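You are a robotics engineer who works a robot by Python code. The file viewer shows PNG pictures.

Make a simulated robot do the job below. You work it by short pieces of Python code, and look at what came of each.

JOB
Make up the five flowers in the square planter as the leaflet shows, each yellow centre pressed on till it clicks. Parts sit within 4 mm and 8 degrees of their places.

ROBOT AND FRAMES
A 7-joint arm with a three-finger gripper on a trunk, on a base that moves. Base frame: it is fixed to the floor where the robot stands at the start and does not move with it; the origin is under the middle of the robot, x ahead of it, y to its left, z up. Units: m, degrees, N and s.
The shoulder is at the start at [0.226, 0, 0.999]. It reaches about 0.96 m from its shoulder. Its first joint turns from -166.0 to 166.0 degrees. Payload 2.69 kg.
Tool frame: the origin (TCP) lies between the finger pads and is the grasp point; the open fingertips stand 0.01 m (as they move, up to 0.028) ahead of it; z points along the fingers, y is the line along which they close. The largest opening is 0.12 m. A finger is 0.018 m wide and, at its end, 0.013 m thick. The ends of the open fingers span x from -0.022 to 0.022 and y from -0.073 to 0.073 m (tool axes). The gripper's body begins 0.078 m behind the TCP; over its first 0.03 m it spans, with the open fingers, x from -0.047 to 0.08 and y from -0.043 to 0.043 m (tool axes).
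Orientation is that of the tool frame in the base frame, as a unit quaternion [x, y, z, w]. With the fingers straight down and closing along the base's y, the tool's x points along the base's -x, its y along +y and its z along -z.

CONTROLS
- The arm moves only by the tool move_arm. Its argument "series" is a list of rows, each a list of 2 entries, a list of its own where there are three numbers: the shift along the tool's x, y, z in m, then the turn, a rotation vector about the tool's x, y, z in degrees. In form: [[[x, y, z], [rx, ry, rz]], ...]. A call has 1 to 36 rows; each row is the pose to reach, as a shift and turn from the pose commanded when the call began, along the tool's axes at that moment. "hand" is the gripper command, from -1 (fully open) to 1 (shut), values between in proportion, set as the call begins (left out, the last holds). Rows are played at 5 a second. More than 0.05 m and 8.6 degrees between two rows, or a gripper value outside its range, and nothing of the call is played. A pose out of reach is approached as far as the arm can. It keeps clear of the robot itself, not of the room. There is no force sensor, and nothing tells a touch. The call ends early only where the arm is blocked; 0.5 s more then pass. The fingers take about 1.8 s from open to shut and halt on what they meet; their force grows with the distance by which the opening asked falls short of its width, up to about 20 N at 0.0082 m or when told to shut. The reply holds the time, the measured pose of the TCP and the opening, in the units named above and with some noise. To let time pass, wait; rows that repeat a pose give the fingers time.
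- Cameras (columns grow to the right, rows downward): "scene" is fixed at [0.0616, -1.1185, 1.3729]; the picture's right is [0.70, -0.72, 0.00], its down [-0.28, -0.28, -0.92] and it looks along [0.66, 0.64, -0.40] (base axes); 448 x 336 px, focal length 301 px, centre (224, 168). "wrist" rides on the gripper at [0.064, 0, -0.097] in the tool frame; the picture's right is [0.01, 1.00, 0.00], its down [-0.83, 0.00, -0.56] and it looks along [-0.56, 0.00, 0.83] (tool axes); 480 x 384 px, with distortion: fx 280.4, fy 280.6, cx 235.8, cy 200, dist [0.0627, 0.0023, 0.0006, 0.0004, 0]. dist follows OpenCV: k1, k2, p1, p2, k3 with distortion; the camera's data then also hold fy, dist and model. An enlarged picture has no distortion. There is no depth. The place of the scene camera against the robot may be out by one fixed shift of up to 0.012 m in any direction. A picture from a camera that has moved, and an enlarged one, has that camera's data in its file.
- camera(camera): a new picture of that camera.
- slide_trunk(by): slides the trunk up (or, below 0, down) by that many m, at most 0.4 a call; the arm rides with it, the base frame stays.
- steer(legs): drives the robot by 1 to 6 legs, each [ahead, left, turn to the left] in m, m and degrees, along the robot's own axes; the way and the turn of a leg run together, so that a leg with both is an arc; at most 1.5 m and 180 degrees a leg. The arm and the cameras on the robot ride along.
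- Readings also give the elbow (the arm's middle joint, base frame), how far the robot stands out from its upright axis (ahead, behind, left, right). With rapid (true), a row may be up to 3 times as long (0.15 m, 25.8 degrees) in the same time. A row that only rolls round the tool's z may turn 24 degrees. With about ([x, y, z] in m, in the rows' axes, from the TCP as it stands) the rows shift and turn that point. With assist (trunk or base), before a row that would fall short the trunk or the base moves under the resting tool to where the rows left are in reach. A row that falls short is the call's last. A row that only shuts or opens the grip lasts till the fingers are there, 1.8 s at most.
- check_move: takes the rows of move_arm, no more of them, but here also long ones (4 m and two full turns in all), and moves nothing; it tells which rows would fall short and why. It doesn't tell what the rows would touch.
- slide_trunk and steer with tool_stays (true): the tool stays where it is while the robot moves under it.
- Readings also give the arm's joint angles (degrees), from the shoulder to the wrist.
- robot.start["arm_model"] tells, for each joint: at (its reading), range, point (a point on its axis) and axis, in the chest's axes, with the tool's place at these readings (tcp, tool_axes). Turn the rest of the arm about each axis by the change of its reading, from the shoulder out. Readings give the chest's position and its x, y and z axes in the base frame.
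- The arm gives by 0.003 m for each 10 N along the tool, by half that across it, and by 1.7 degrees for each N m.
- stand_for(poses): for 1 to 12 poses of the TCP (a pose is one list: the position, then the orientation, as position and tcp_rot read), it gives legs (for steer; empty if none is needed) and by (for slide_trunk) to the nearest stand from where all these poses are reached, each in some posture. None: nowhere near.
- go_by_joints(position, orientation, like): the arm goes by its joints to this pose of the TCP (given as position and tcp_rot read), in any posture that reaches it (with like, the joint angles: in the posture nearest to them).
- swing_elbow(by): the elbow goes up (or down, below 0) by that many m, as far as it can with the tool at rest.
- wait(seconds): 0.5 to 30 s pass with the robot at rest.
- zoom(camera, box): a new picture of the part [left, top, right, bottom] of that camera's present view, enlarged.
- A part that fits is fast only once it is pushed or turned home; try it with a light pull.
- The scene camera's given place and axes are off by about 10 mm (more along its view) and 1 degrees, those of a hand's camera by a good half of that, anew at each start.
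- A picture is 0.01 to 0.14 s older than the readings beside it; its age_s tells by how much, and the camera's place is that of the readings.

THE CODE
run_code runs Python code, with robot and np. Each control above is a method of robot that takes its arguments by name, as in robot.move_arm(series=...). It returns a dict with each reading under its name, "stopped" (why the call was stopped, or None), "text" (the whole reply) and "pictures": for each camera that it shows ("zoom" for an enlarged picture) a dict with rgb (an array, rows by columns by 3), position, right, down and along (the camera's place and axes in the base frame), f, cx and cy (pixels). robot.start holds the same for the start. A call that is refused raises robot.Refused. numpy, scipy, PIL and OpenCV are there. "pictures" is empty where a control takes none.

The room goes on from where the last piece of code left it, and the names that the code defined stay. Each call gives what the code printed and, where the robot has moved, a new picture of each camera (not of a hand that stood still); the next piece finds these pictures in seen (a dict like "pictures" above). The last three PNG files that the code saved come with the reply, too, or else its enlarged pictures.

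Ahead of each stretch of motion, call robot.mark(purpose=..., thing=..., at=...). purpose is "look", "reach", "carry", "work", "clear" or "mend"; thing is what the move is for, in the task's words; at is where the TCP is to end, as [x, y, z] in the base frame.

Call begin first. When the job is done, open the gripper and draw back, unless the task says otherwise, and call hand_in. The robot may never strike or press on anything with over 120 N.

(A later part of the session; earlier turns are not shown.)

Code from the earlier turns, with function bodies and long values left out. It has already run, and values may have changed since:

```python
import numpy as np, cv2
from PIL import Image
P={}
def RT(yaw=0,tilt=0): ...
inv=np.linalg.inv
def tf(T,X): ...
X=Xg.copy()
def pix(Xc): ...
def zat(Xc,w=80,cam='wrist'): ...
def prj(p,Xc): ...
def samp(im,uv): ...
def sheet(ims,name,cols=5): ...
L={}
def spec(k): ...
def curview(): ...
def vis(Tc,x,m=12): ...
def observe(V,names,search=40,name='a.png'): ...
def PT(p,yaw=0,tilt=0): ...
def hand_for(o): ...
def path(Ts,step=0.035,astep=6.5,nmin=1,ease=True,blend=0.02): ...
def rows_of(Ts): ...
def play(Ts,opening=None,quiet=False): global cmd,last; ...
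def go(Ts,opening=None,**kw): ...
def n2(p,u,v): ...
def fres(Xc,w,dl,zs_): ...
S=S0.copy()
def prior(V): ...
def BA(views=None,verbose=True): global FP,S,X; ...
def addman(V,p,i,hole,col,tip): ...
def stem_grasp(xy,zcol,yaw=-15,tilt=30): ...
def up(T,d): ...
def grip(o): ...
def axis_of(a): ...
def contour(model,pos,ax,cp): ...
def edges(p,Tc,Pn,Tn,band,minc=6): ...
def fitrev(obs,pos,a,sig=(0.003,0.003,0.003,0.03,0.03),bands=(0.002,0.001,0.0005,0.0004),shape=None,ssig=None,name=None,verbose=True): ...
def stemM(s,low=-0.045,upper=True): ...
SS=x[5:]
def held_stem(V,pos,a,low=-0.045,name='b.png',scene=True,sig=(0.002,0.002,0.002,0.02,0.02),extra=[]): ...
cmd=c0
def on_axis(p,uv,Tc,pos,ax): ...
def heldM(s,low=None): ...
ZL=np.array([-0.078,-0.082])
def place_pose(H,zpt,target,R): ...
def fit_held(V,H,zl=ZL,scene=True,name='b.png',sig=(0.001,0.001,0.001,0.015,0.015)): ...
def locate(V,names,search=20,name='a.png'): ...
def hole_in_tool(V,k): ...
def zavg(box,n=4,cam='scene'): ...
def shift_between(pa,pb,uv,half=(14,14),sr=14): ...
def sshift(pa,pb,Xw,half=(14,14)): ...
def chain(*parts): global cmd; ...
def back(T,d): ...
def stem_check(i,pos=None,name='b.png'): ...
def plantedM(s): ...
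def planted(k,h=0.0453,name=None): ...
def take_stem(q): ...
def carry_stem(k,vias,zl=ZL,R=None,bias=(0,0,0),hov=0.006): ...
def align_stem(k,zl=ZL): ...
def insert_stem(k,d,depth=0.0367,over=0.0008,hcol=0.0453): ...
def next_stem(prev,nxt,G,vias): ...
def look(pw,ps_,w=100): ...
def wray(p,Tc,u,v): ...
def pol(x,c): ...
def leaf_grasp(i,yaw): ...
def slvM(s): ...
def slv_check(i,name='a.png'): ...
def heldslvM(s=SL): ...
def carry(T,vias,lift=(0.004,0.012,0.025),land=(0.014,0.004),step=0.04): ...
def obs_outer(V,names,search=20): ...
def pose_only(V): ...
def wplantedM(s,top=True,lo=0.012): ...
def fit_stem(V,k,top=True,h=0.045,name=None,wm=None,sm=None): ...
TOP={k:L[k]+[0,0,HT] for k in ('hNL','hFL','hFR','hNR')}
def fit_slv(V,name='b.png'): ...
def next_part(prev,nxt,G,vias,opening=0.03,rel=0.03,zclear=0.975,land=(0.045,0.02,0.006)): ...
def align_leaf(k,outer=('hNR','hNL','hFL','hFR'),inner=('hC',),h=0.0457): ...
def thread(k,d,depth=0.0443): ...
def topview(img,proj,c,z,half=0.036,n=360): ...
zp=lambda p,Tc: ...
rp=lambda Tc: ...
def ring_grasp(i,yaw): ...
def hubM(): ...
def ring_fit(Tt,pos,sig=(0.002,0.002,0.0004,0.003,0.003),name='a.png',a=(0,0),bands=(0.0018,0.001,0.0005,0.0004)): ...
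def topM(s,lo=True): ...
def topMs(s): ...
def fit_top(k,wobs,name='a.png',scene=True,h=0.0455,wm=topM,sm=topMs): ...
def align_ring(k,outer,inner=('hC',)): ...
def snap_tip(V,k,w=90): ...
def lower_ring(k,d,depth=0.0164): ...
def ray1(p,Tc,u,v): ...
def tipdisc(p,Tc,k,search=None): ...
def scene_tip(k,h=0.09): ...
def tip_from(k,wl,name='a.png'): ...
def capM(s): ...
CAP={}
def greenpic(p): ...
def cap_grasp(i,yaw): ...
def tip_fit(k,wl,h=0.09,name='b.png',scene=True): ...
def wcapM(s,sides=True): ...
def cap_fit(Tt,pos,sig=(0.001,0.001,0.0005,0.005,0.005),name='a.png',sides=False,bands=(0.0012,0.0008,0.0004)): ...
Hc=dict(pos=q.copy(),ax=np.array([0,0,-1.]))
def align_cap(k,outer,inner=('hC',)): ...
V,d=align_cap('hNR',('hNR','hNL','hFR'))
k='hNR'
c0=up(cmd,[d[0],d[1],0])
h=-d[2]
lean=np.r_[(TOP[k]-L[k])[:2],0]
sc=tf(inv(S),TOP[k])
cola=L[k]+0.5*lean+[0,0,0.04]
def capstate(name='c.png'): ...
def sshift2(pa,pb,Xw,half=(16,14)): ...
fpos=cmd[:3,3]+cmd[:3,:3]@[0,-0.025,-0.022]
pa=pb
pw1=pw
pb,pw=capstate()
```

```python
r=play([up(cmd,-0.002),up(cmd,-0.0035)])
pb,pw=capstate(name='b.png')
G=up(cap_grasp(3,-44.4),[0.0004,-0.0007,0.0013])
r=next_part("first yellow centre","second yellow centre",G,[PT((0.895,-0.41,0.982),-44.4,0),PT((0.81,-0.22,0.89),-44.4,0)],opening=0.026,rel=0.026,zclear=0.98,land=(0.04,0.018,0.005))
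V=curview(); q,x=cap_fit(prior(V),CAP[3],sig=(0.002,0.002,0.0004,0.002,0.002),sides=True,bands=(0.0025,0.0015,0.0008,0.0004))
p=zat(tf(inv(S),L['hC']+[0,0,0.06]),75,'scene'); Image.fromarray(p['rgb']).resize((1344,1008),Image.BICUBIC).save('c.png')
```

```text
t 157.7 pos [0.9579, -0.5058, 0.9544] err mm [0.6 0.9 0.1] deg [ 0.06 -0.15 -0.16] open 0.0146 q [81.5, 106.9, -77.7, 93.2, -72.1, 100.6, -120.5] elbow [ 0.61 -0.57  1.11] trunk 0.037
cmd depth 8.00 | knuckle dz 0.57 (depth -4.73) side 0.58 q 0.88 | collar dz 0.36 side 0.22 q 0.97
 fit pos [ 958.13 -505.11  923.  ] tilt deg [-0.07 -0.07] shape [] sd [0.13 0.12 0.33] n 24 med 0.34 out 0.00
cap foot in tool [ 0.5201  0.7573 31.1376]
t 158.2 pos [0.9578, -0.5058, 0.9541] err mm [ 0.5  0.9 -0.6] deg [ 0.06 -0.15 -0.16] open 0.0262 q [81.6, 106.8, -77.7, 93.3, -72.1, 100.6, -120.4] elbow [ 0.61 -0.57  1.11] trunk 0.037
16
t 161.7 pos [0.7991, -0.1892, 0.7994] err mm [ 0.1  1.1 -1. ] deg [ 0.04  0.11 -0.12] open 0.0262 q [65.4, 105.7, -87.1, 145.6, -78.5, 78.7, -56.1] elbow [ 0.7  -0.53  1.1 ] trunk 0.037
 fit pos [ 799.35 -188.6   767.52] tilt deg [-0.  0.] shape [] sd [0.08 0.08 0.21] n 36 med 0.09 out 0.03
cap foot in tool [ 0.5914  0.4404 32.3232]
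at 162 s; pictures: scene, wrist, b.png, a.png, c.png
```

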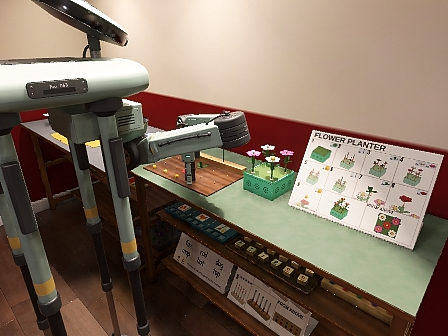

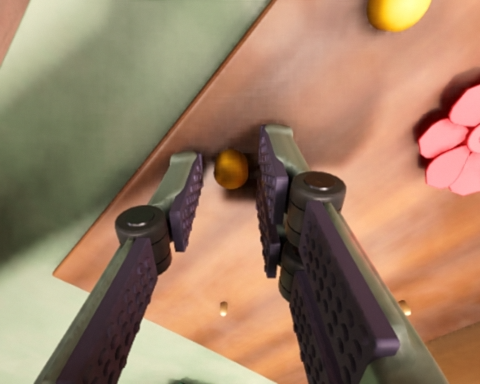

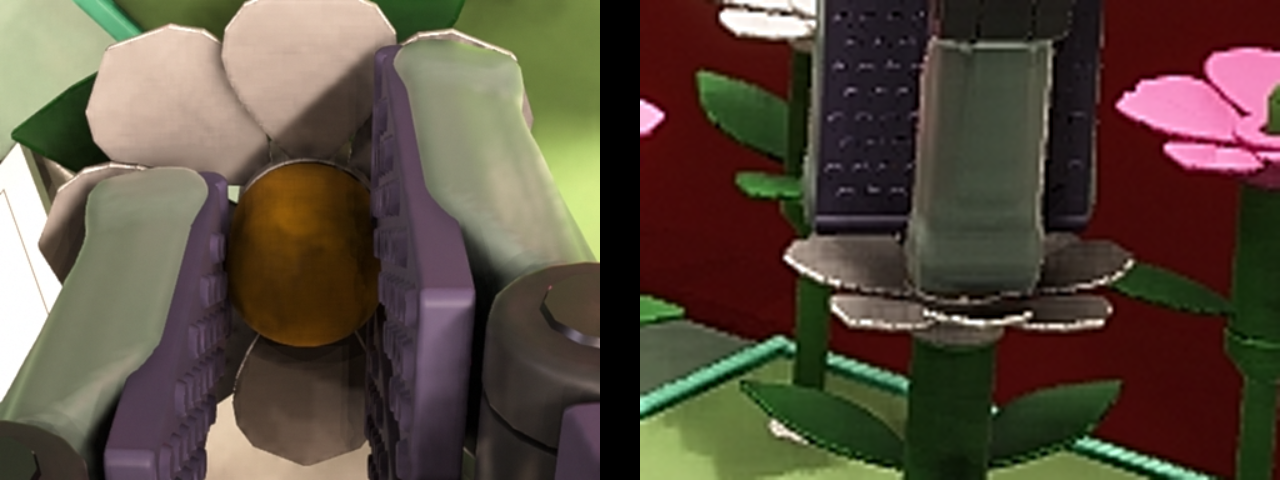

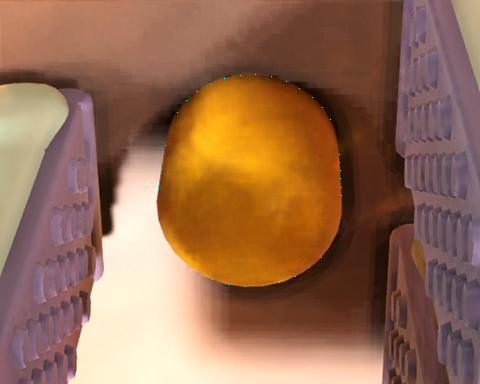

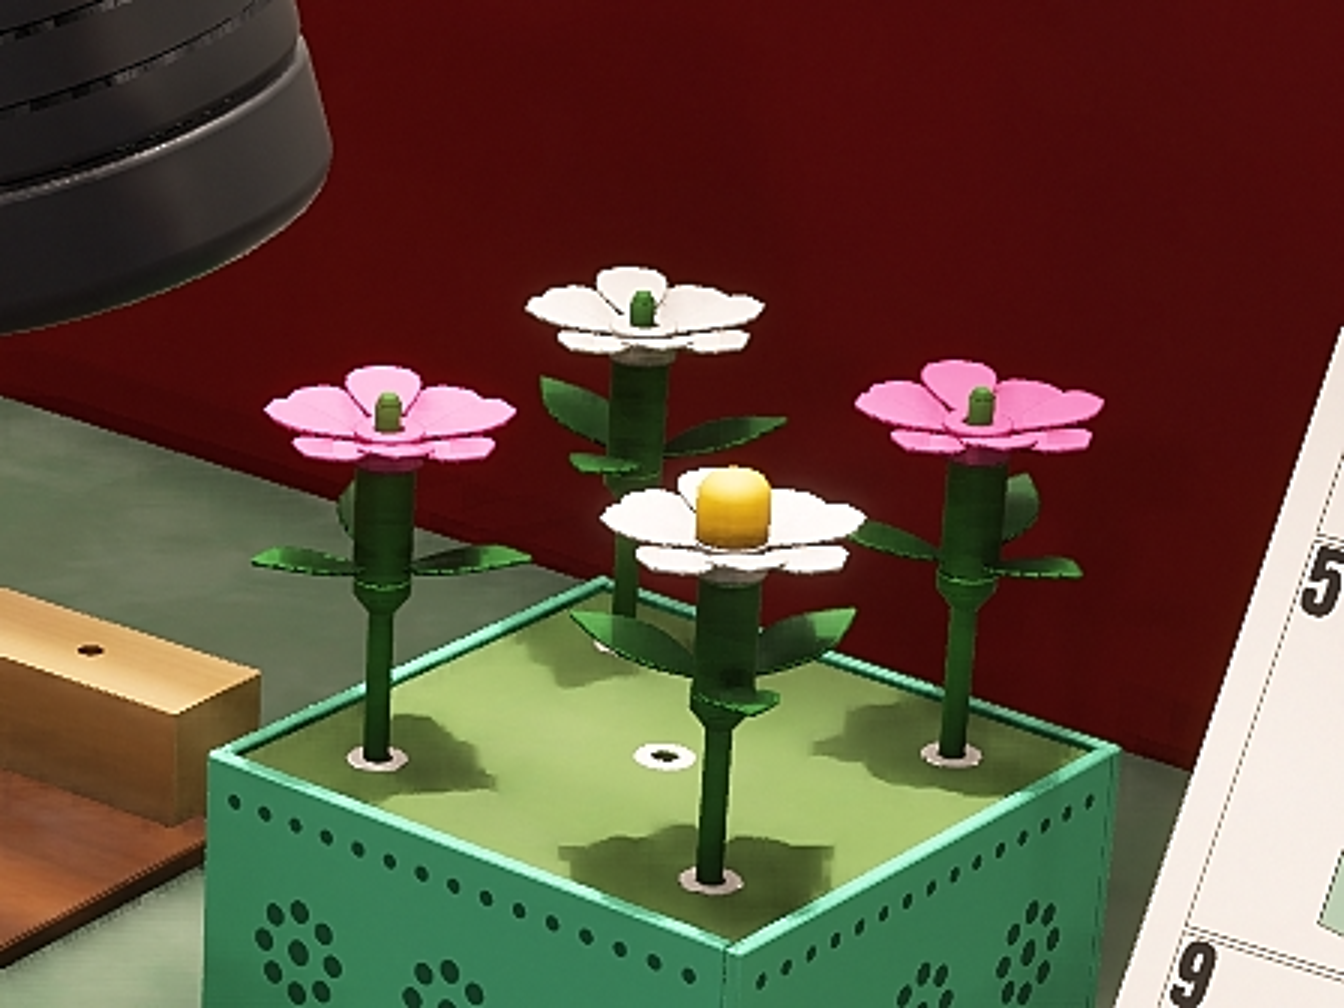

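```python
def take_cap(q0,x0):
    global Hc
    grip(0.003); V=curview(); Tt=prior(V)
    q,x=cap_fit(Tt,tf(Tt,[0,0.0005,q0[2]]),sig=(0.001,0.001,0.0002,0.005,0.005),name=None)
    Hc=dict(pos=q.copy(),ax=np.array([0,0,-1.]))
take_cap(q,x)
BP=np.array([-0.0005,0.0,0.0004])
T=place_pose(Hc,0,TOP['hFR']+BP+[0,0,0.004],RT(-44.4,0)); print(T[:3,3])
robot.mark(purpose="carry",thing="second yellow centre",at=(T[:3,3]-[0,0,0.012]).tolist())
r=carry(T,[PT((0.825,-0.22,0.9),-44.4,0),PT((0.915,-0.34,0.99),-44.4,0),up(T,[-0.016,0.018,0.019])],land=(0.008,0.002))
V,d=align_cap('hFR',('hFR','hFL'))
```

```text
t 162.5 pos [0.7991, -0.1891, 0.7996] err mm [ 0.1  1.2 -0.8] deg [ 0.04  0.11 -0.01] open 0.015 q [65.4, 105.7, -87.0, 145.7, -78.6, 78.7, -56.1] elbow [ 0.7  -0.53  1.1 ] trunk 0.037
 fit pos [ 799.33 -188.51  767.67] tilt deg [0.02 0.  ] shape [] sd [0.07 0.07 0.16] n 24 med 0.21 out 0.04
cap foot in tool [ 0.6546  0.4286 32.3161]
[ 1.0527 -0.5051  0.9665]
18
t 166.3 pos [1.0515, -0.5042, 0.9658] err mm [-1.2  0.9 -0.7] deg [ 0.04  0.11 -0.01] open 0.015 q [64.1, 105.0, -78.6, 70.8, -79.2, 105.5, -125.9] elbow [ 0.71 -0.53  1.1 ] trunk 0.037
hFR outer d [-13.8   0.5] s 1.022 rms 1.42 REJ
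view-cmd [ 0.03 -0.21 -0.49]
 fit pos [1052.52 -504.56  933.71] tilt deg [0. 0.] shape [] sd [0.07 0.08 0.19] n 24 med 0.10 out 0.00
cap foot in tool [ 0.63    0.4053 32.2869]
tip - foot [ 0.4836  0.2246 -3.948 ]
at 166 s; pictures: scene, wrist, c.png
```

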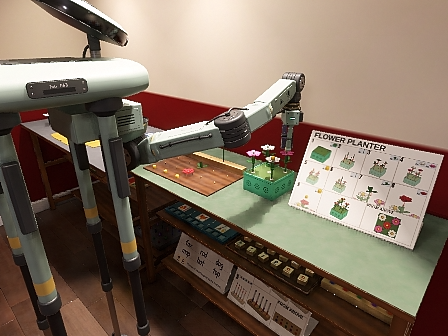

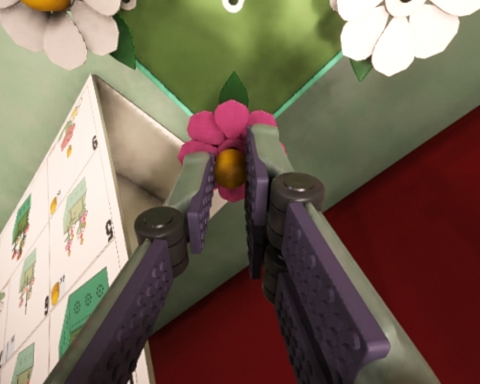

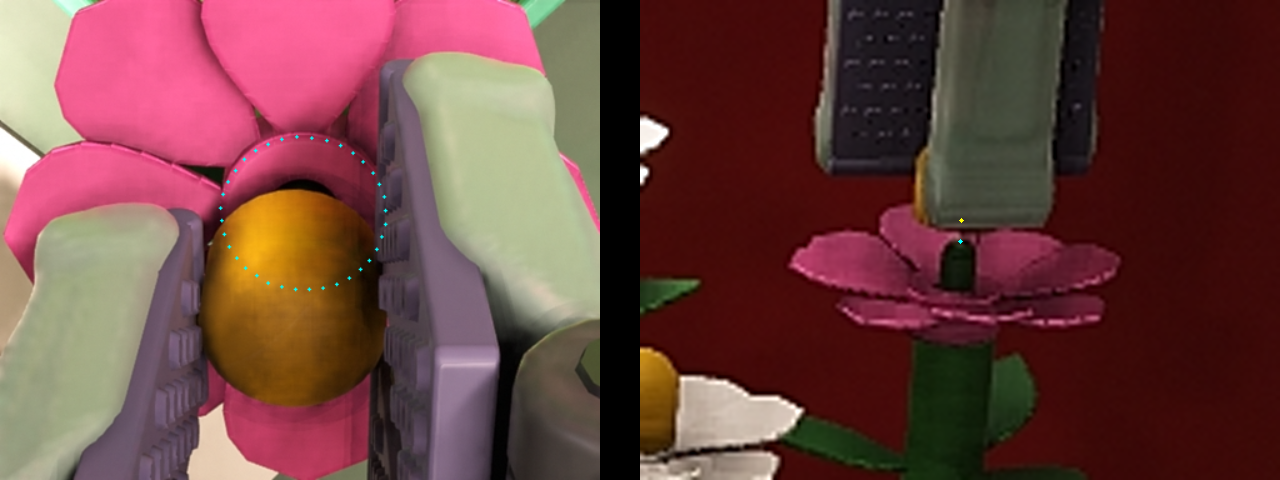

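```python
def press_cap(k_,d,thing,hcol=0.04):
    global k,c0,h,lean,sc,pa,fpos,cola
    k=k_; c0=up(cmd,[d[0],d[1],0]); h=-d[2]; lean=np.r_[(TOP[k]-L[k])[:2],0]
    sc=tf(inv(S),TOP[k]); cola=L[k]+0.5*lean+[0,0,hcol]
    robot.mark(purpose="work",thing=thing+", pressed on",at=(c0[:3,3]-[0,0,h+0.008]).tolist())
    first=[up(c0,-0.0005)] if np.hypot(*d[:2])>0.001 else []
    play(first+[up(c0,-h*0.6),up(c0,-h-0.0005),up(c0,-h-0.003)]+[up(c0,-f*lean-[0,0,h+z]) for f,z in ((0.4,0.005),(0.75,0.0075),(0.8,0.010),(0.8,0.012))])
    pa=zat(sc,75,'scene'); fpos=cmd[:3,3]+[0,0,0.004]+cmd[:3,:3]@[0,-0.025,-0.022]
    pw1=zat(tf(inv(X),[0,0,0.03]),130); P['press']=zat(tf(inv(X),[0,0,0.03]),80)
    robot.mark(purpose="work",thing=thing+", light pull",at=(cmd[:3,3]+[0,0,0.0075]).tolist())
    play([up(cmd,0.003),up(cmd,0.006),up(cmd,0.0075)])
    pb,pw=capstate()
    print('cap image shift',shift_between(pw1,pw,(243,225),(40,60),10),'petal image shift',shift_between(pw1,pw,(150,70),(60,45),20))
    Image.fromarray(P['press']['rgb']).save('a.png')
press_cap('hFR',d,"second yellow centre")
```

```text
t 167.9 pos [1.0535, -0.5045, 0.9535] err mm [0.5 0.6 3. ] deg [-0.   -0.   -0.12] open 0.015 q [64.5, 103.9, -79.1, 72.1, -79.7, 104.4, -125.4] elbow [ 0.71 -0.53  1.09] trunk 0.037
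t 169.0 pos [1.0538, -0.5042, 0.9578] err mm [ 0.8  0.9 -0.2] deg [ 0.04  0.11 -0.01] open 0.015 q [64.3, 104.3, -79.0, 71.5, -79.5, 104.8, -125.6] elbow [ 0.71 -0.53  1.09] trunk 0.037
cmd depth 4.50 | knuckle dz 3.17 (depth -7.12) side 0.46 q 0.93 | collar dz 3.06 side 0.35 q 0.90
 fit pos [1051.76 -501.73  928.99] tilt deg [-0.03 -0.04] shape [] sd [0.13 0.12 0.31] n 24 med 0.40 out 0.17
cap foot in tool [ 2.8325  0.6318 28.4596]
cap image shift (array([0.125, 0.25 ]), 0.9975885152816772) petal image shift (array([-1.   ,  0.875]), 0.9853363037109375)
at 169 s; pictures: scene, wrist, c.png, a.png
```

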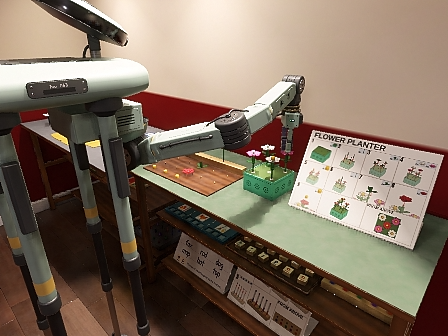

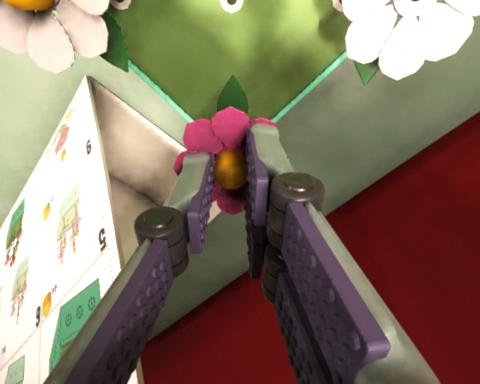

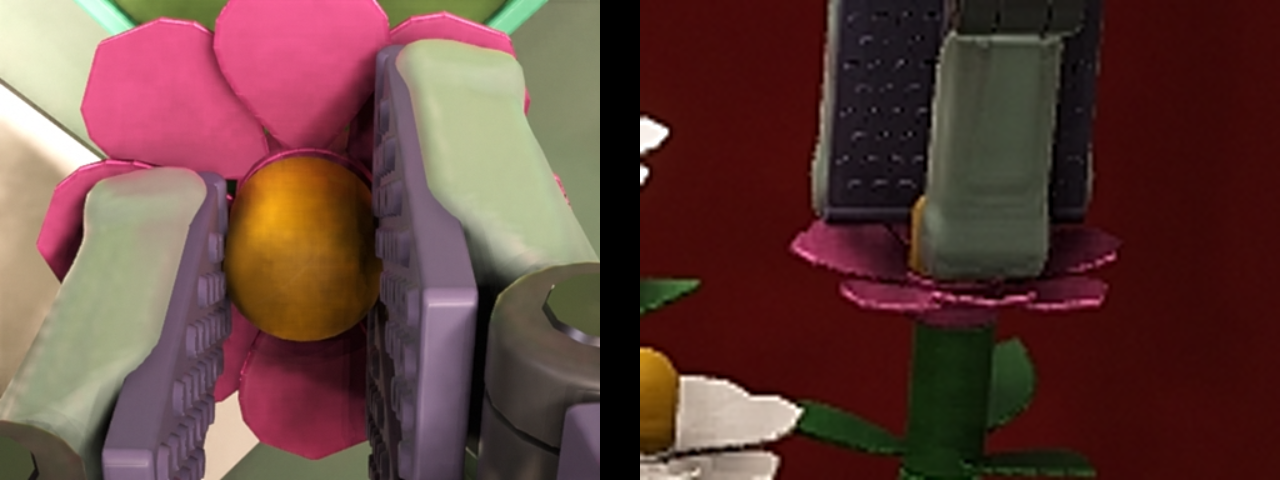

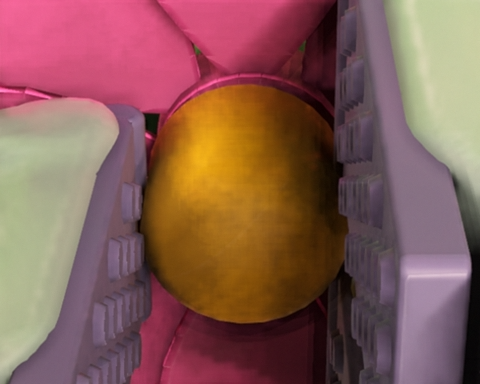

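```python
def seat(): 
    play([up(cmd,-0.002),up(cmd,-0.0033)]); pb=zat(sc,75,'scene'); print('collar vs pressed',sshift(pa,pb,cola,(9,7)))
seat()
G=up(cap_grasp(2,-44.4),[0.0002,-0.0007,0.0013])
r=next_part("second yellow centre","third yellow centre",G,[PT((0.935,-0.34,0.985),-44.4,0),PT((0.812,-0.135,0.89),-44.4,0)],opening=0.026,rel=0.026,zclear=0.98,land=(0.04,0.018,0.005))
V=curview(); q,x=cap_fit(prior(V),CAP[2],sig=(0.002,0.002,0.0004,0.002,0.002),sides=True,bands=(0.0025,0.0015,0.0008,0.0004))
ok=np.hypot(q[0],q[1]-0.0005)<0.0014 and 0.0313<q[2]<0.0332
print(ok)
if ok:
    take_cap(q,x)
    T=place_pose(Hc,0,TOP['hFL']+BP+[0,0,0.004],RT(-44.4,0)); print(T[:3,3])
    robot.mark(purpose="carry",thing="third yellow centre",at=(T[:3,3]-[0,0,0.012]).tolist())
    r=carry(T,[PT((0.82,-0.135,0.9),-44.4,0),PT((0.925,-0.265,0.99),-44.4,0),up(T,[-0.016,0.018,0.019])],land=(0.008,0.002))
    V,d=align_cap('hFL',('hFR','hNR'))
```

```text
t 169.6 pos [1.0544, -0.5038, 0.9549] err mm [1.4 1.3 0.2] deg [ 0.15  0.06 -0.16] open 0.015 q [64.4, 104.0, -79.1, 71.8, -79.6, 104.5, -125.5] elbow [ 0.71 -0.53  1.09] trunk 0.037
collar vs pressed dz 0.56 side 0.13 q 0.85
t 170.1 pos [1.0543, -0.5038, 0.9549] err mm [ 1.3  1.3 -0.2] deg [ 0.15  0.06 -0.16] open 0.0265 q [64.4, 104.0, -79.1, 71.8, -79.6, 104.5, -125.5] elbow [ 0.71 -0.53  1.09] trunk 0.037
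19
t 174.3 pos [0.794, -0.1057, 0.7995] err mm [ 0.3  0.6 -0.9] deg [ 0.19  0.17 -0.16] open 0.0265 q [47.0, 107.1, -88.6, 142.3, -78.2, 77.3, -41.5] elbow [ 0.79 -0.46  1.11] trunk 0.037
 fit pos [ 793.72 -105.53  767.29] tilt deg [-0.01  0.  ] shape [] sd [0.08 0.09 0.23] n 36 med 0.21 out 0.00
cap foot in tool [ 0.0293 -0.1965 32.5626]
True
t 175.0 pos [0.794, -0.1056, 0.7995] err mm [ 0.3  0.7 -0.9] deg [ 0.19  0.17 -0.16] open 0.0148 q [47.0, 107.1, -88.6, 142.3, -78.2, 77.3, -41.5] elbow [ 0.79 -0.46  1.11] trunk 0.037
 fit pos [ 794.62 -105.25  767.34] tilt deg [ 0.03 -0.01] shape [] sd [0.07 0.07 0.17] n 24 med 0.23 out 0.00
cap foot in tool [-0.4232  0.576  32.5093]
[ 1.0509 -0.4102  0.9667]
18
t 179.0 pos [1.0509, -0.4108, 0.9668] err mm [ 0.  -0.6  0.1] deg [ 0.15  0.06 -0.16] open 0.0148 q [61.3, 106.4, -78.1, 81.3, -75.0, 103.8, -112.1] elbow [ 0.72 -0.52  1.11] trunk 0.037
hFR outer d [-4.2 -4.2] s 0.996 rms 0.52 
hNR outer d [-5.1 -5.5] s 1.004 rms 0.50 
hC d [ 5.8 -5.8] s 0.966 rms 0.12 sc 12.9 
view-cmd [ 1.23 -0.13 -0.49]
 fit pos [1052.71 -410.05  933.89] tilt deg [ 0.02 -0.01] shape [] sd [0.08 0.09 0.22] n 24 med 0.12 out 0.00
cap foot in tool [-0.3698  0.5679 32.3605]
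tip - foot [-0.6268  0.0122 -4.0663]
at 179 s; pictures: scene, wrist, a.png, c.png
```

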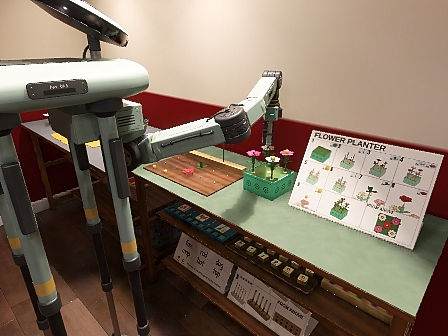

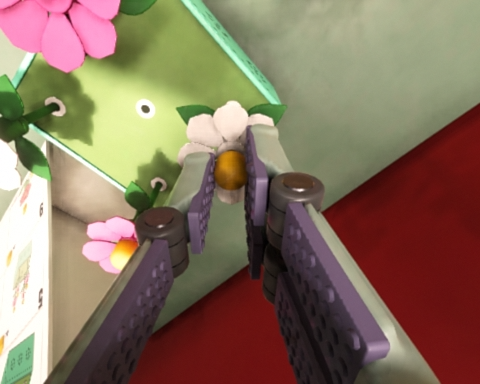

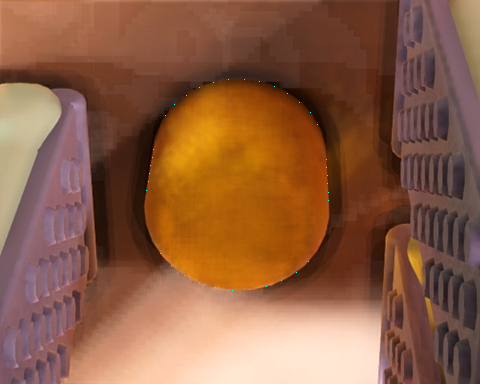

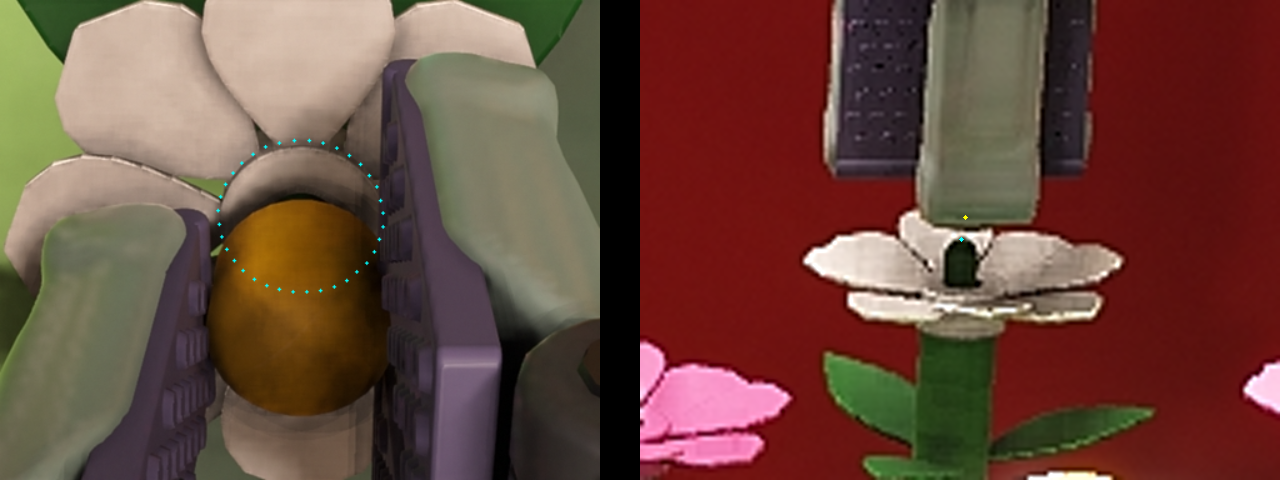

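```python
press_cap('hFL',d*[0.6,1,1],"third yellow centre",hcol=0.052)
```

```text
t 180.6 pos [1.0508, -0.408, 0.9541] err mm [0.5 2.5 3.4] deg [ 0.11 -0.04 -0.16] open 0.0148 q [61.8, 105.5, -78.8, 82.8, -75.7, 102.7, -111.5] elbow [ 0.72 -0.52  1.1 ] trunk 0.037
t 181.5 pos [1.0509, -0.409, 0.9574] err mm [ 0.6  1.5 -0.8] deg [ 0.09  0.21 -0.16] open 0.0148 q [61.7, 105.8, -78.5, 82.4, -75.4, 103.1, -111.7] elbow [ 0.72 -0.52  1.1 ] trunk 0.037
cmd depth 4.50 | knuckle dz 3.31 (depth -7.37) side 0.49 q 0.91 | collar dz 3.16 side 0.18 q 0.84
 fit pos [1051.51 -409.44  925.4 ] tilt deg [0.01 0.01] shape [] sd [0.11 0.1  0.26] n 24 med 0.19 out 0.08
cap foot in tool [-0.4049  0.5857 32.3877]
cap image shift (array([0., 0.]), 0.9975693225860596) petal image shift (array([-0.125, -0.125]), 0.9973443150520325)
at 182 s; pictures: scene, wrist, c.png, a.png
```

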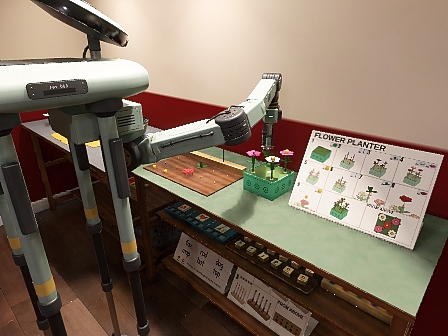

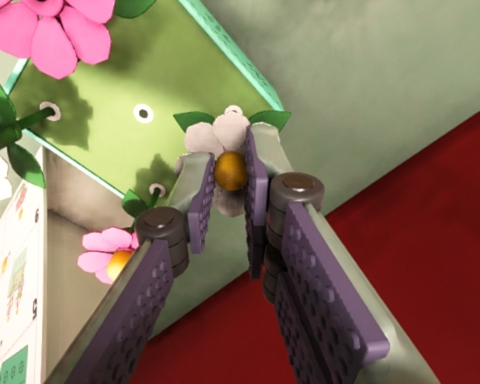

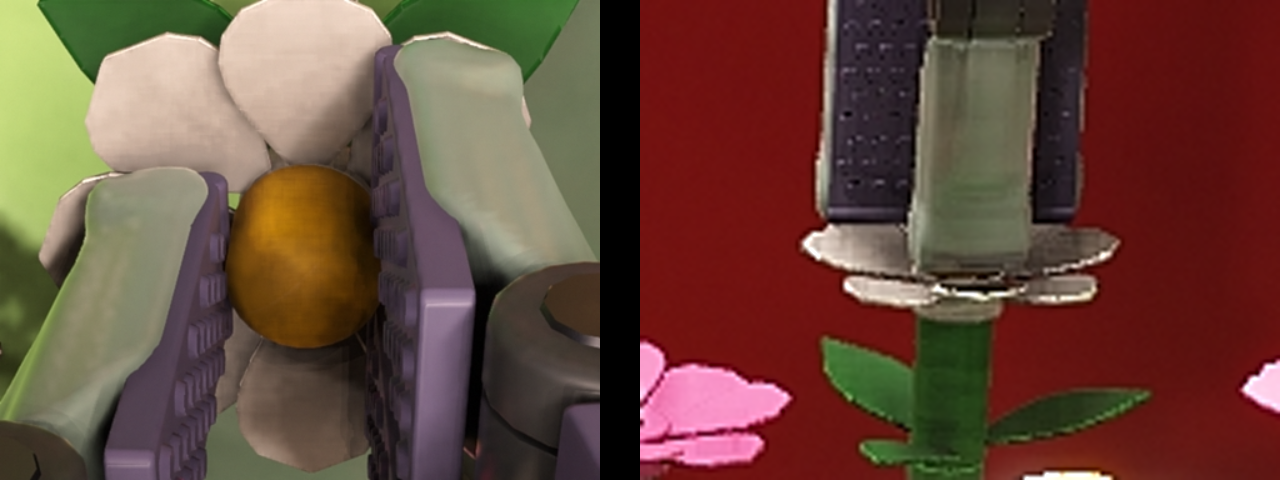

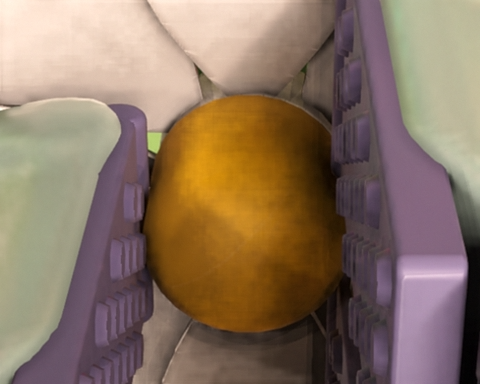

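```python
V=curview(); observe(V,['hC'],search=20,name=None); obs_outer(V,['hNR','hFR']); pose_only(V)
Tc=V['T']@X; pn=zat(tf(inv(Tc),L['hNL']+[0,0,0.081]),80)
xh=fitrev([(pn,Tc,[('arc',0.008,0,100,260,20),('arc',0.00355,0,100,260,12)])],L['hNL']+[-0.0004,0.0002,0.0813],[0,0],sig=(0.002,0.002,0.0002,0.005,0.005),bands=(0.002,0.001,0.0005),name='b.png')
print('NL hub - hole',(xh[:3]-L['hNL'])*1000)
seat()
G=up(cap_grasp(1,-44.4),[0.0,-0.0007,0.001])
r=next_part("third yellow centre","fourth yellow centre",G,[PT((0.935,-0.27,0.985),-44.4,0),PT((0.806,-0.052,0.89),-44.4,0)],opening=0.026,rel=0.026,zclear=0.98,land=(0.04,0.018,0.005))
V=curview(); q,x=cap_fit(prior(V),CAP[1],sig=(0.002,0.002,0.0004,0.002,0.002),sides=True,bands=(0.0025,0.0015,0.0008,0.0004),name=None)
ok=np.hypot(q[0],q[1]-0.0005)<0.0014 and 0.0313<q[2]<0.0332
print(ok)
xs,ps_=scene_tip('hNL'); print('scene side',(xs-L['hNL'])@S[:3,0]*1000,'old',(TOP['hNL']-L['hNL'])@S[:3,0]*1000)
if ok:
    take_cap(q,x)
    T=place_pose(Hc,0,TOP['hNL']+[-0.0005,-0.0006,0.0044],RT(-44.4,0)); print(T[:3,3])
    robot.mark(purpose="carry",thing="fourth yellow centre",at=(T[:3,3]-[0,0,0.012]).tolist())
    r=carry(T,[PT((0.803,-0.058,0.9),-44.4,0),PT((0.89,-0.26,0.985),-44.4,0),up(T,[-0.01,0.022,0.017])],land=(0.008,0.002))
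    V,d=align_cap('hNL',('hFL','hNR'))
```

```text
hC d [5.9 1.9] s 0.966 rms 0.13 sc 12.6 
hNR outer d [-0.1 -1.2] s 1.002 rms 0.32 
hFR outer d [-0.5 -0.7] s 0.994 rms 0.50 
view-cmd [ 0.65  0.87 -0.5 ]
 fit pos [ 956.11 -412.35  921.01] tilt deg [ 0.   -0.03] shape [] sd [0.15 0.1  0.2 ] n 10 med 0.57 out 0.00
NL hub - hole [-1.5762 -0.8311 81.2905]
t 182.2 pos [1.0499, -0.4104, 0.9552] err mm [-0.4  0.1  0.3] deg [ 0.15  0.06 -0.16] open 0.0148 q [61.8, 105.5, -78.7, 82.6, -75.6, 102.9, -111.6] elbow [ 0.72 -0.52  1.1 ] trunk 0.037
collar vs pressed dz 0.19 side 0.35 q 0.91
t 182.7 pos [1.0499, -0.4104, 0.9552] err mm [-0.4  0.1 -0.1] deg [ 0.15  0.06 -0.16] open 0.0259 q [61.8, 105.6, -78.7, 82.7, -75.6, 102.9, -111.6] elbow [ 0.72 -0.52  1.1 ] trunk 0.037
18
t 186.8 pos [0.7874, -0.0226, 0.7993] err mm [-0.6 -0.  -0.8] deg [ 0.15  0.06 -0.16] open 0.0259 q [29.9, 103.2, -88.4, 135.3, -79.5, 81.7, -30.7] elbow [ 0.85 -0.38  1.08] trunk 0.037
 fit pos [787.84 -21.47 767.25] tilt deg [-0.01  0.  ] shape [] sd [0.08 0.08 0.21] n 36 med 0.12 out 0.00
cap foot in tool [ 0.3646  0.4361 32.4629]
True
scene side -1.0387898110236997 old -0.6972653127513331
t 187.5 pos [0.7874, -0.0226, 0.7992] err mm [-0.6 -0.  -0.9] deg [ 0.15  0.06 -0.16] open 0.0148 q [29.9, 103.2, -88.5, 135.3, -79.5, 81.7, -30.7] elbow [ 0.85 -0.38  1.08] trunk 0.037
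 fit pos [788.24 -21.6  767.32] tilt deg [ 0.   -0.05] shape [] sd [0.08 0.08 0.19] n 24 med 0.16 out 0.00
cap foot in tool [-0.0115  0.6025 32.3677]
[ 0.9561 -0.4123  0.9666]
19
t 191.8 pos [0.9568, -0.4115, 0.9653] err mm [ 0.7  0.8 -1.3] deg [ 0.15  0.06 -0.16] open 0.0148 q [76.5, 107.0, -73.3, 101.6, -69.5, 102.2, -105.7] elbow [ 0.63 -0.56  1.11] trunk 0.037
hFL outer d [-18.9  -2.6] s 0.967 rms 1.70 REJ
hNR outer d [-0.8 -2.8] s 0.998 rms 0.49 
hC d [18. 12.] s 0.986 rms 1.53 sc 1.3 REJ
view-cmd [ 0.71  0.84 -0.86]
 fit pos [ 957.17 -410.96  933.49] tilt deg [-0.01 -0.04] shape [] sd [0.09 0.1  0.24] n 23 med 0.19 out 0.00
cap foot in tool [ 0.032   0.6117 32.2053]
tip - foot [-0.1618 -0.325  -3.695 ]
at 192 s; pictures: scene, wrist, b.png, c.png
```

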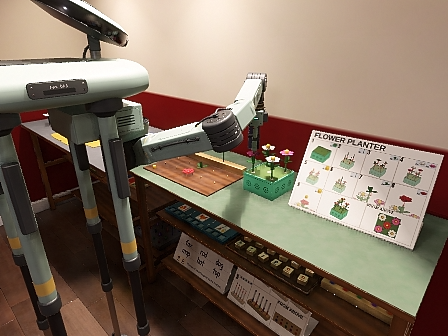

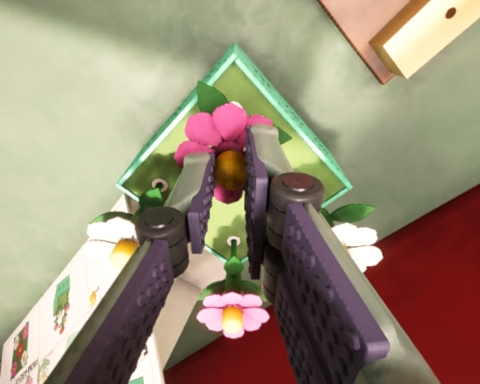

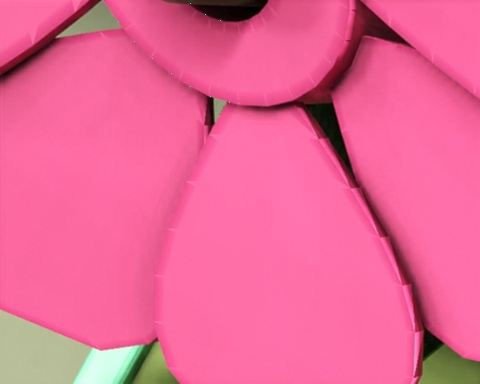

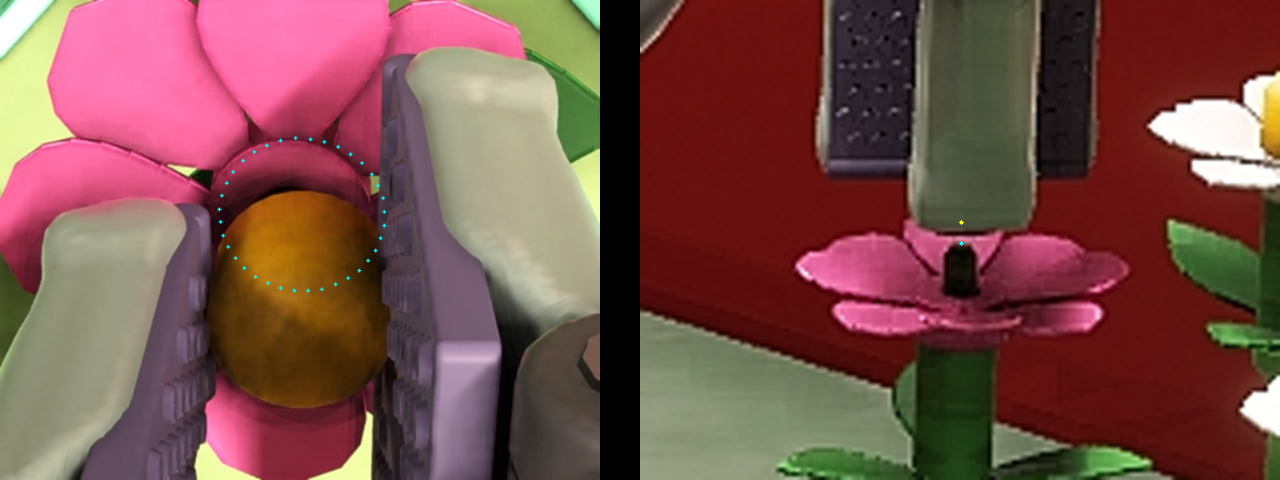

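```python
sh=np.array([-0.00065,-0.00045,0]); TOP['hNL']=TOP['hNL']+sh
press_cap('hNL',d+sh,"fourth yellow centre",hcol=0.045)
```

```text
t 193.7 pos [0.9559, -0.412, 0.9542] err mm [-0.4  0.9  3.3] deg [ 0.11 -0.04 -0.16] open 0.0148 q [76.9, 106.6, -74.7, 102.6, -70.1, 100.7, -105.7] elbow [ 0.64 -0.56  1.11] trunk 0.037
t 194.6 pos [0.9568, -0.4127, 0.9578] err mm [ 0.5  0.2 -0.6] deg [ 0.15  0.06 -0.16] open 0.0148 q [76.8, 106.8, -74.3, 102.3, -69.8, 101.1, -105.8] elbow [ 0.64 -0.56  1.11] trunk 0.037
cmd depth 4.50 | knuckle dz 3.07 (depth -6.77) side 0.04 q 0.90 | collar dz 3.23 side 0.05 q 0.72
 fit pos [ 957.09 -411.94  926.03] tilt deg [-0.02 -0.01] shape [] sd [0.13 0.14 0.33] n 24 med 0.35 out 0.12
cap foot in tool [ 0.3615  0.6361 31.6104]
cap image shift (array([0., 0.]), 0.9978645443916321) petal image shift (array([-0.125, -0.25 ]), 0.9912875294685364)
at 195 s; pictures: scene, wrist, c.png, a.png
```

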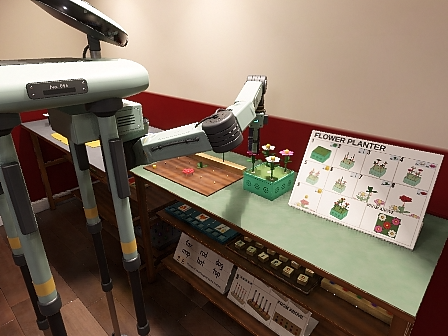

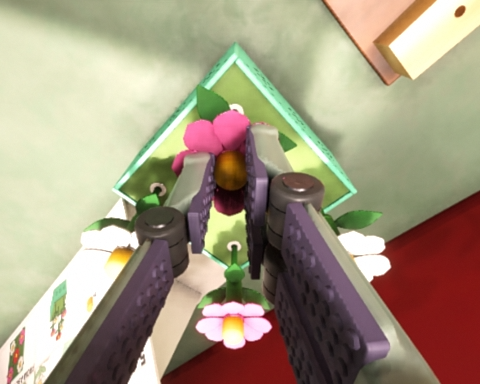

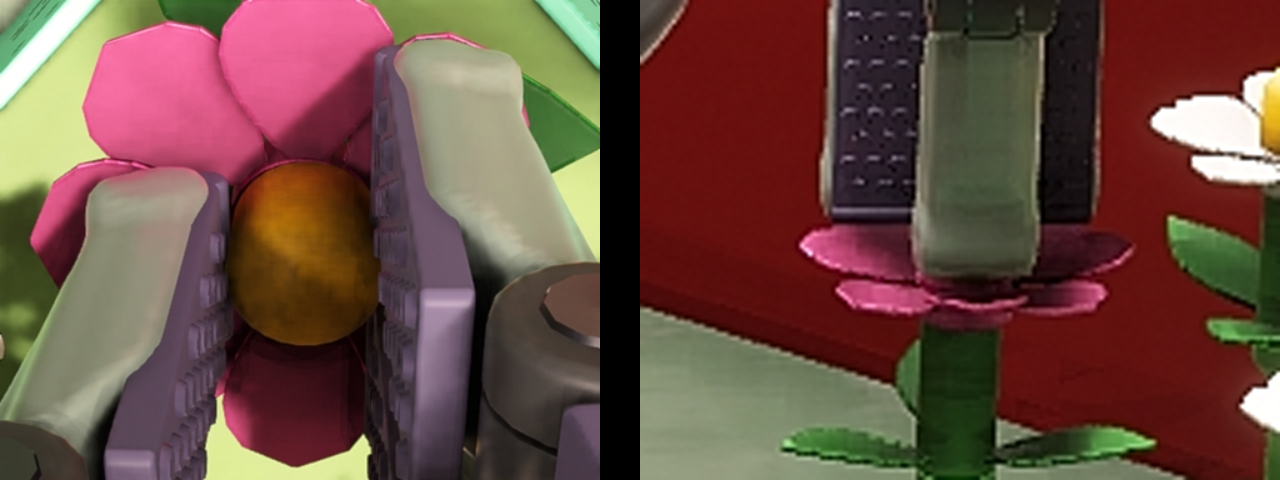

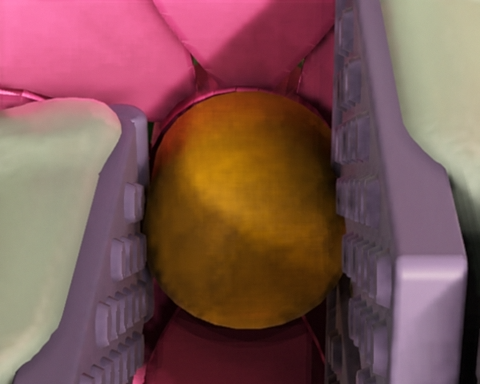

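```python
P['s1']['sig']=0.35
xl=fitrev([(P['s1'],S,lambda s:[('cyl',SS[0],0.006,s[0]-0.016,24)]+plantedM(s)[1:])],L['bar3'],[0,0],sig=(0.0003,0.0003,0.00001,0.005,0.005),shape=[0.1165],ssig=[0.003])
xs=fitrev([(P['s1'],S,plantedM)],L['bar2'],[0,0],sig=(0.0003,0.0003,0.00001,0.005,0.005),shape=[0.0525],ssig=[0.003])
DL=xl[5]-xs[5]; print('longer by',DL)
colL=xl[:3]+(0.0526+DL)*axis_of(xl[3:5]); print(colL)
seat()
G=up(stem_grasp(colL[:2],colL[2]),[0,-0.0007,0.0005])
robot.mark(purpose="clear",thing="fourth yellow centre",at=[0.957,-0.412,0.982])
play([up(cmd,0.0004)],0.028)
robot.mark(purpose="reach",thing="long stem",at=G[:3,3].tolist())
Ts=chain([up(cmd,0.008),up(cmd,0.021)],([up(cmd,[0,0.015,0.032]),PT((0.96,-0.27,0.995),-27,17),up(back(G,0.045),[-0.012,0,0]),back(G,0.012)],dict(step=0.04,ease=False)),[back(G,0.004),G])
r=play(Ts)
Hs,q=stem_check(3,colL)
```

```text
fit pos [1021.91 -174.94  799.54] tilt deg [-0.11  0.08] shape [116.32] sd [0.38 0.39 0.01] n 96 med 0.29 out 0.00
 fit pos [1016.72  -90.93  799.54] tilt deg [-0.17  0.13] shape [52.79] sd [0.22 0.23 0.01] n 76 med 0.27 out 0.00
longer by 0.06352633174899286
[ 1.0217 -0.1748  0.9157]
t 195.4 pos [0.9573, -0.412, 0.9548] err mm [ 1.   0.9 -0.3] deg [ 0.15  0.06 -0.16] open 0.0148 q [76.8, 106.6, -74.6, 102.5, -70.1, 100.8, -105.8] elbow [ 0.64 -0.56  1.11] trunk 0.037
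collar vs pressed dz 0.46 side 0.15 q 0.75
t 196.2 pos [0.9573, -0.412, 0.9549] err mm [ 1.   0.9 -0.6] deg [ 0.15  0.06 -0.16] open 0.0278 q [76.8, 106.6, -74.6, 102.5, -70.0, 100.8, -105.8] elbow [ 0.64 -0.56  1.11] trunk 0.037
t 199.1 pos [1.018, -0.1727, 0.948] err mm [ 0.8  1.6 -0.2] deg [-0.13  0.09 -0.02] open 0.0278 q [51.2, 109.2, -75.9, 120.6, -96.4, 90.2, -93.4] elbow [ 0.76 -0.47  1.13] trunk 0.037
 fit pos [1027.7  -174.97  908.38] tilt deg [-0.14 -1.64] shape [] sd [0.59 0.19 0.51] n 38 med 0.05 out 0.11
crossing in tool [-0.8726  0.0971 18.2482]
at 199 s; pictures: scene, wrist, b.png
```

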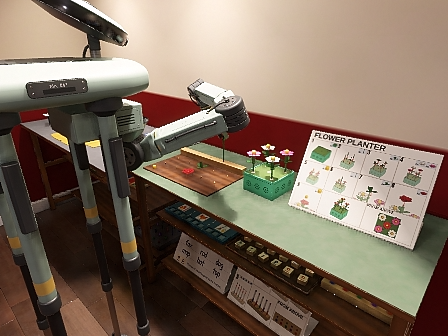

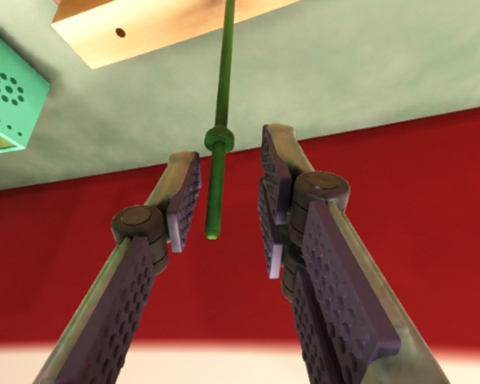

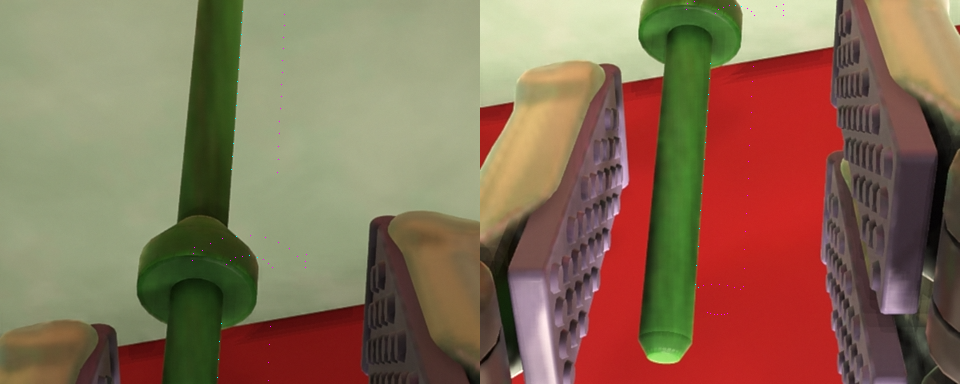

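```python
V=curview(); Tt=prior(V); Tc=Tt@X
pos=colL-0.005*cmd[:3,1]
pa=zat(tf(inv(Tc),pos+[0,0,-0.015]),120); pb=zat(tf(inv(Tc),pos+[0,0,0.024]),140); pc=zat(tf(inv(Tc),pos+[0,0,-0.08]),100)
a0=(pos-L['bar3'])[:2]/0.116*0.7
ps_=zat(tf(inv(S),pos-[0,0,0.04]),75,'scene'); ps_['sig']=0.4
x=fitrev([(p,Tc,stemM(SS,-0.10)) for p in (pa,pb,pc)],pos,a0,sig=(0.002,0.002,0.001,0.02,0.02),bands=(0.003,0.002,0.001,0.0005,0.0004),name='b.png')
ax=axis_of(x[3:5]); q=tf(inv(Tt),x[:3]+0.024*ax); print('crossing in tool',q*1000,'axis at rack - hole',(x[:3]-0.1162*ax-L['bar3'])*1000)
Image.fromarray(ps_['rgb']).resize((896,672),Image.LANCZOS).save('c.png')
```

```text
fit pos [1019.59 -178.7   917.29] tilt deg [-0.83 -1.41] shape [] sd [0.23 0.08 0.21] n 123 med 0.18 out 0.04
crossing in tool [ 0.9028 -5.5979  6.9607] axis at rack - hole [-0.5106 -1.4985  1.5993]
at 199 s; pictures: b.png, c.png
```

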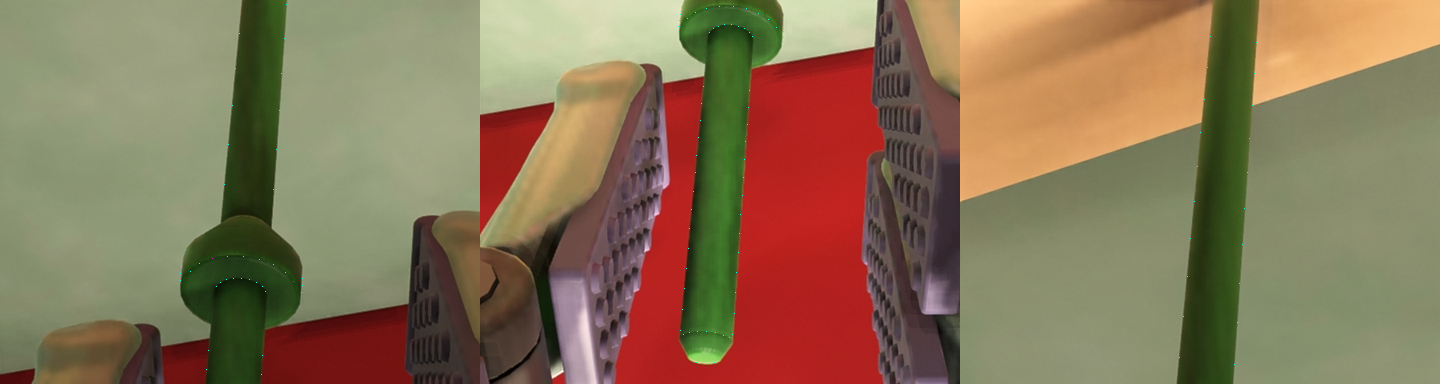

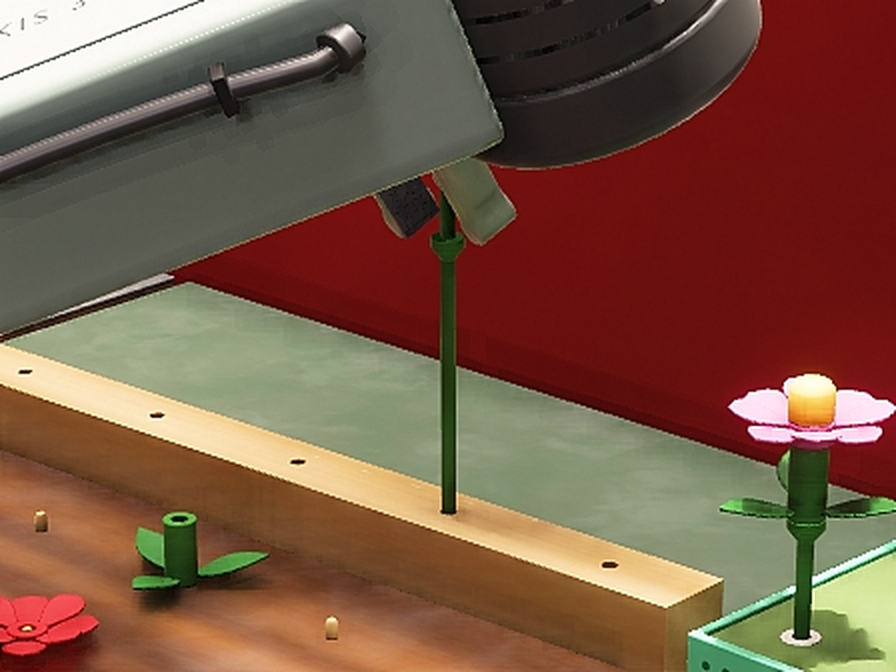

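```python
Hs=dict(pos=tf(inv(Tt),x[:3]),ax=Tt[:3,:3].T@ax)
take_stem(np.array([0,-0.0013,0]))
V=curview(); V['T']=prior(V); Tt=V['T']; Tc=Tt@X
ZLL=ZL-DL
pos=tf(Tt,Hs['pos']); ax=Tt[:3,:3]@Hs['ax']
def longM(lo=-0.10): return [('cyl',SS[0],lo,-0.03,22),('cyl',SS[0],-0.03,-0.016,4),('arc',SS[1]-0.0003,0,-20,60,7),('cyl',SS[0],0.034,0.041,5),('arc',SS[0],SS[2],-60,60,7),('arc',0.0016,SS[3],130,230,7)]
def fit_long(V,H,lo=-0.10,slo=-0.11,tip=False,name='b.png',sig=(0.002,0.002,0.002,0.02,0.02)):
    Tt=V['T']; Tc=Tt@X; pos=tf(Tt,H['pos']); ax=Tt[:3,:3]@H['ax']
    obs=[(zat(tf(inv(Tc),pos+z*ax),w),Tc,longM(lo)) for z,w in((-0.08,90),(-0.012,100),(0.04,80))]
    p=zat(tf(inv(S),pos-0.06*ax),75,'scene'); p['sig']=0.35
    obs.append((p,S,[('cyl',SS[0],slo,-0.016,36),('cyl',SS[1],-0.0028,-0.0008,2)]+([('arc',0.001,ZLL[1],-20,20,3)] if tip else [])))
    x=fitrev(obs,pos,ax[:2]/ax[2],sig=sig,name=name,bands=(0.0025,0.0015,0.001,0.0005,0.0004))
    return dict(pos=tf(inv(Tt),x[:3]),ax=Tt[:3,:3].T@axis_of(x[3:5])),x
Hs,x=fit_long(V,Hs); print(Hs,'axis at rack - hole',(x[:3]-0.1162*axis_of(x[3:5])-L['bar3'])*1000)
```

```text
t 199.9 pos [1.0175, -0.1732, 0.948] err mm [ 0.6  2.3 -0.2] deg [ 0.17 -0.2   0.06] open 0.0093 q [51.6, 109.0, -75.7, 120.9, -96.4, 89.9, -93.5] elbow [ 0.76 -0.48  1.13] trunk 0.037
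 fit pos [1018.67 -175.85  917.79] tilt deg [-1.29 -0.22] shape [] sd [0.1  0.03 0.07] n 154 med 0.19 out 0.05
{'pos': array([ 0.0135, -0.0017,  0.0269]), 'ax': array([-0.4832, -0.0062, -0.8755])} axis at rack - hole [-0.5072 -1.0483  2.0865]
at 200 s; pictures: scene, wrist, b.png
```

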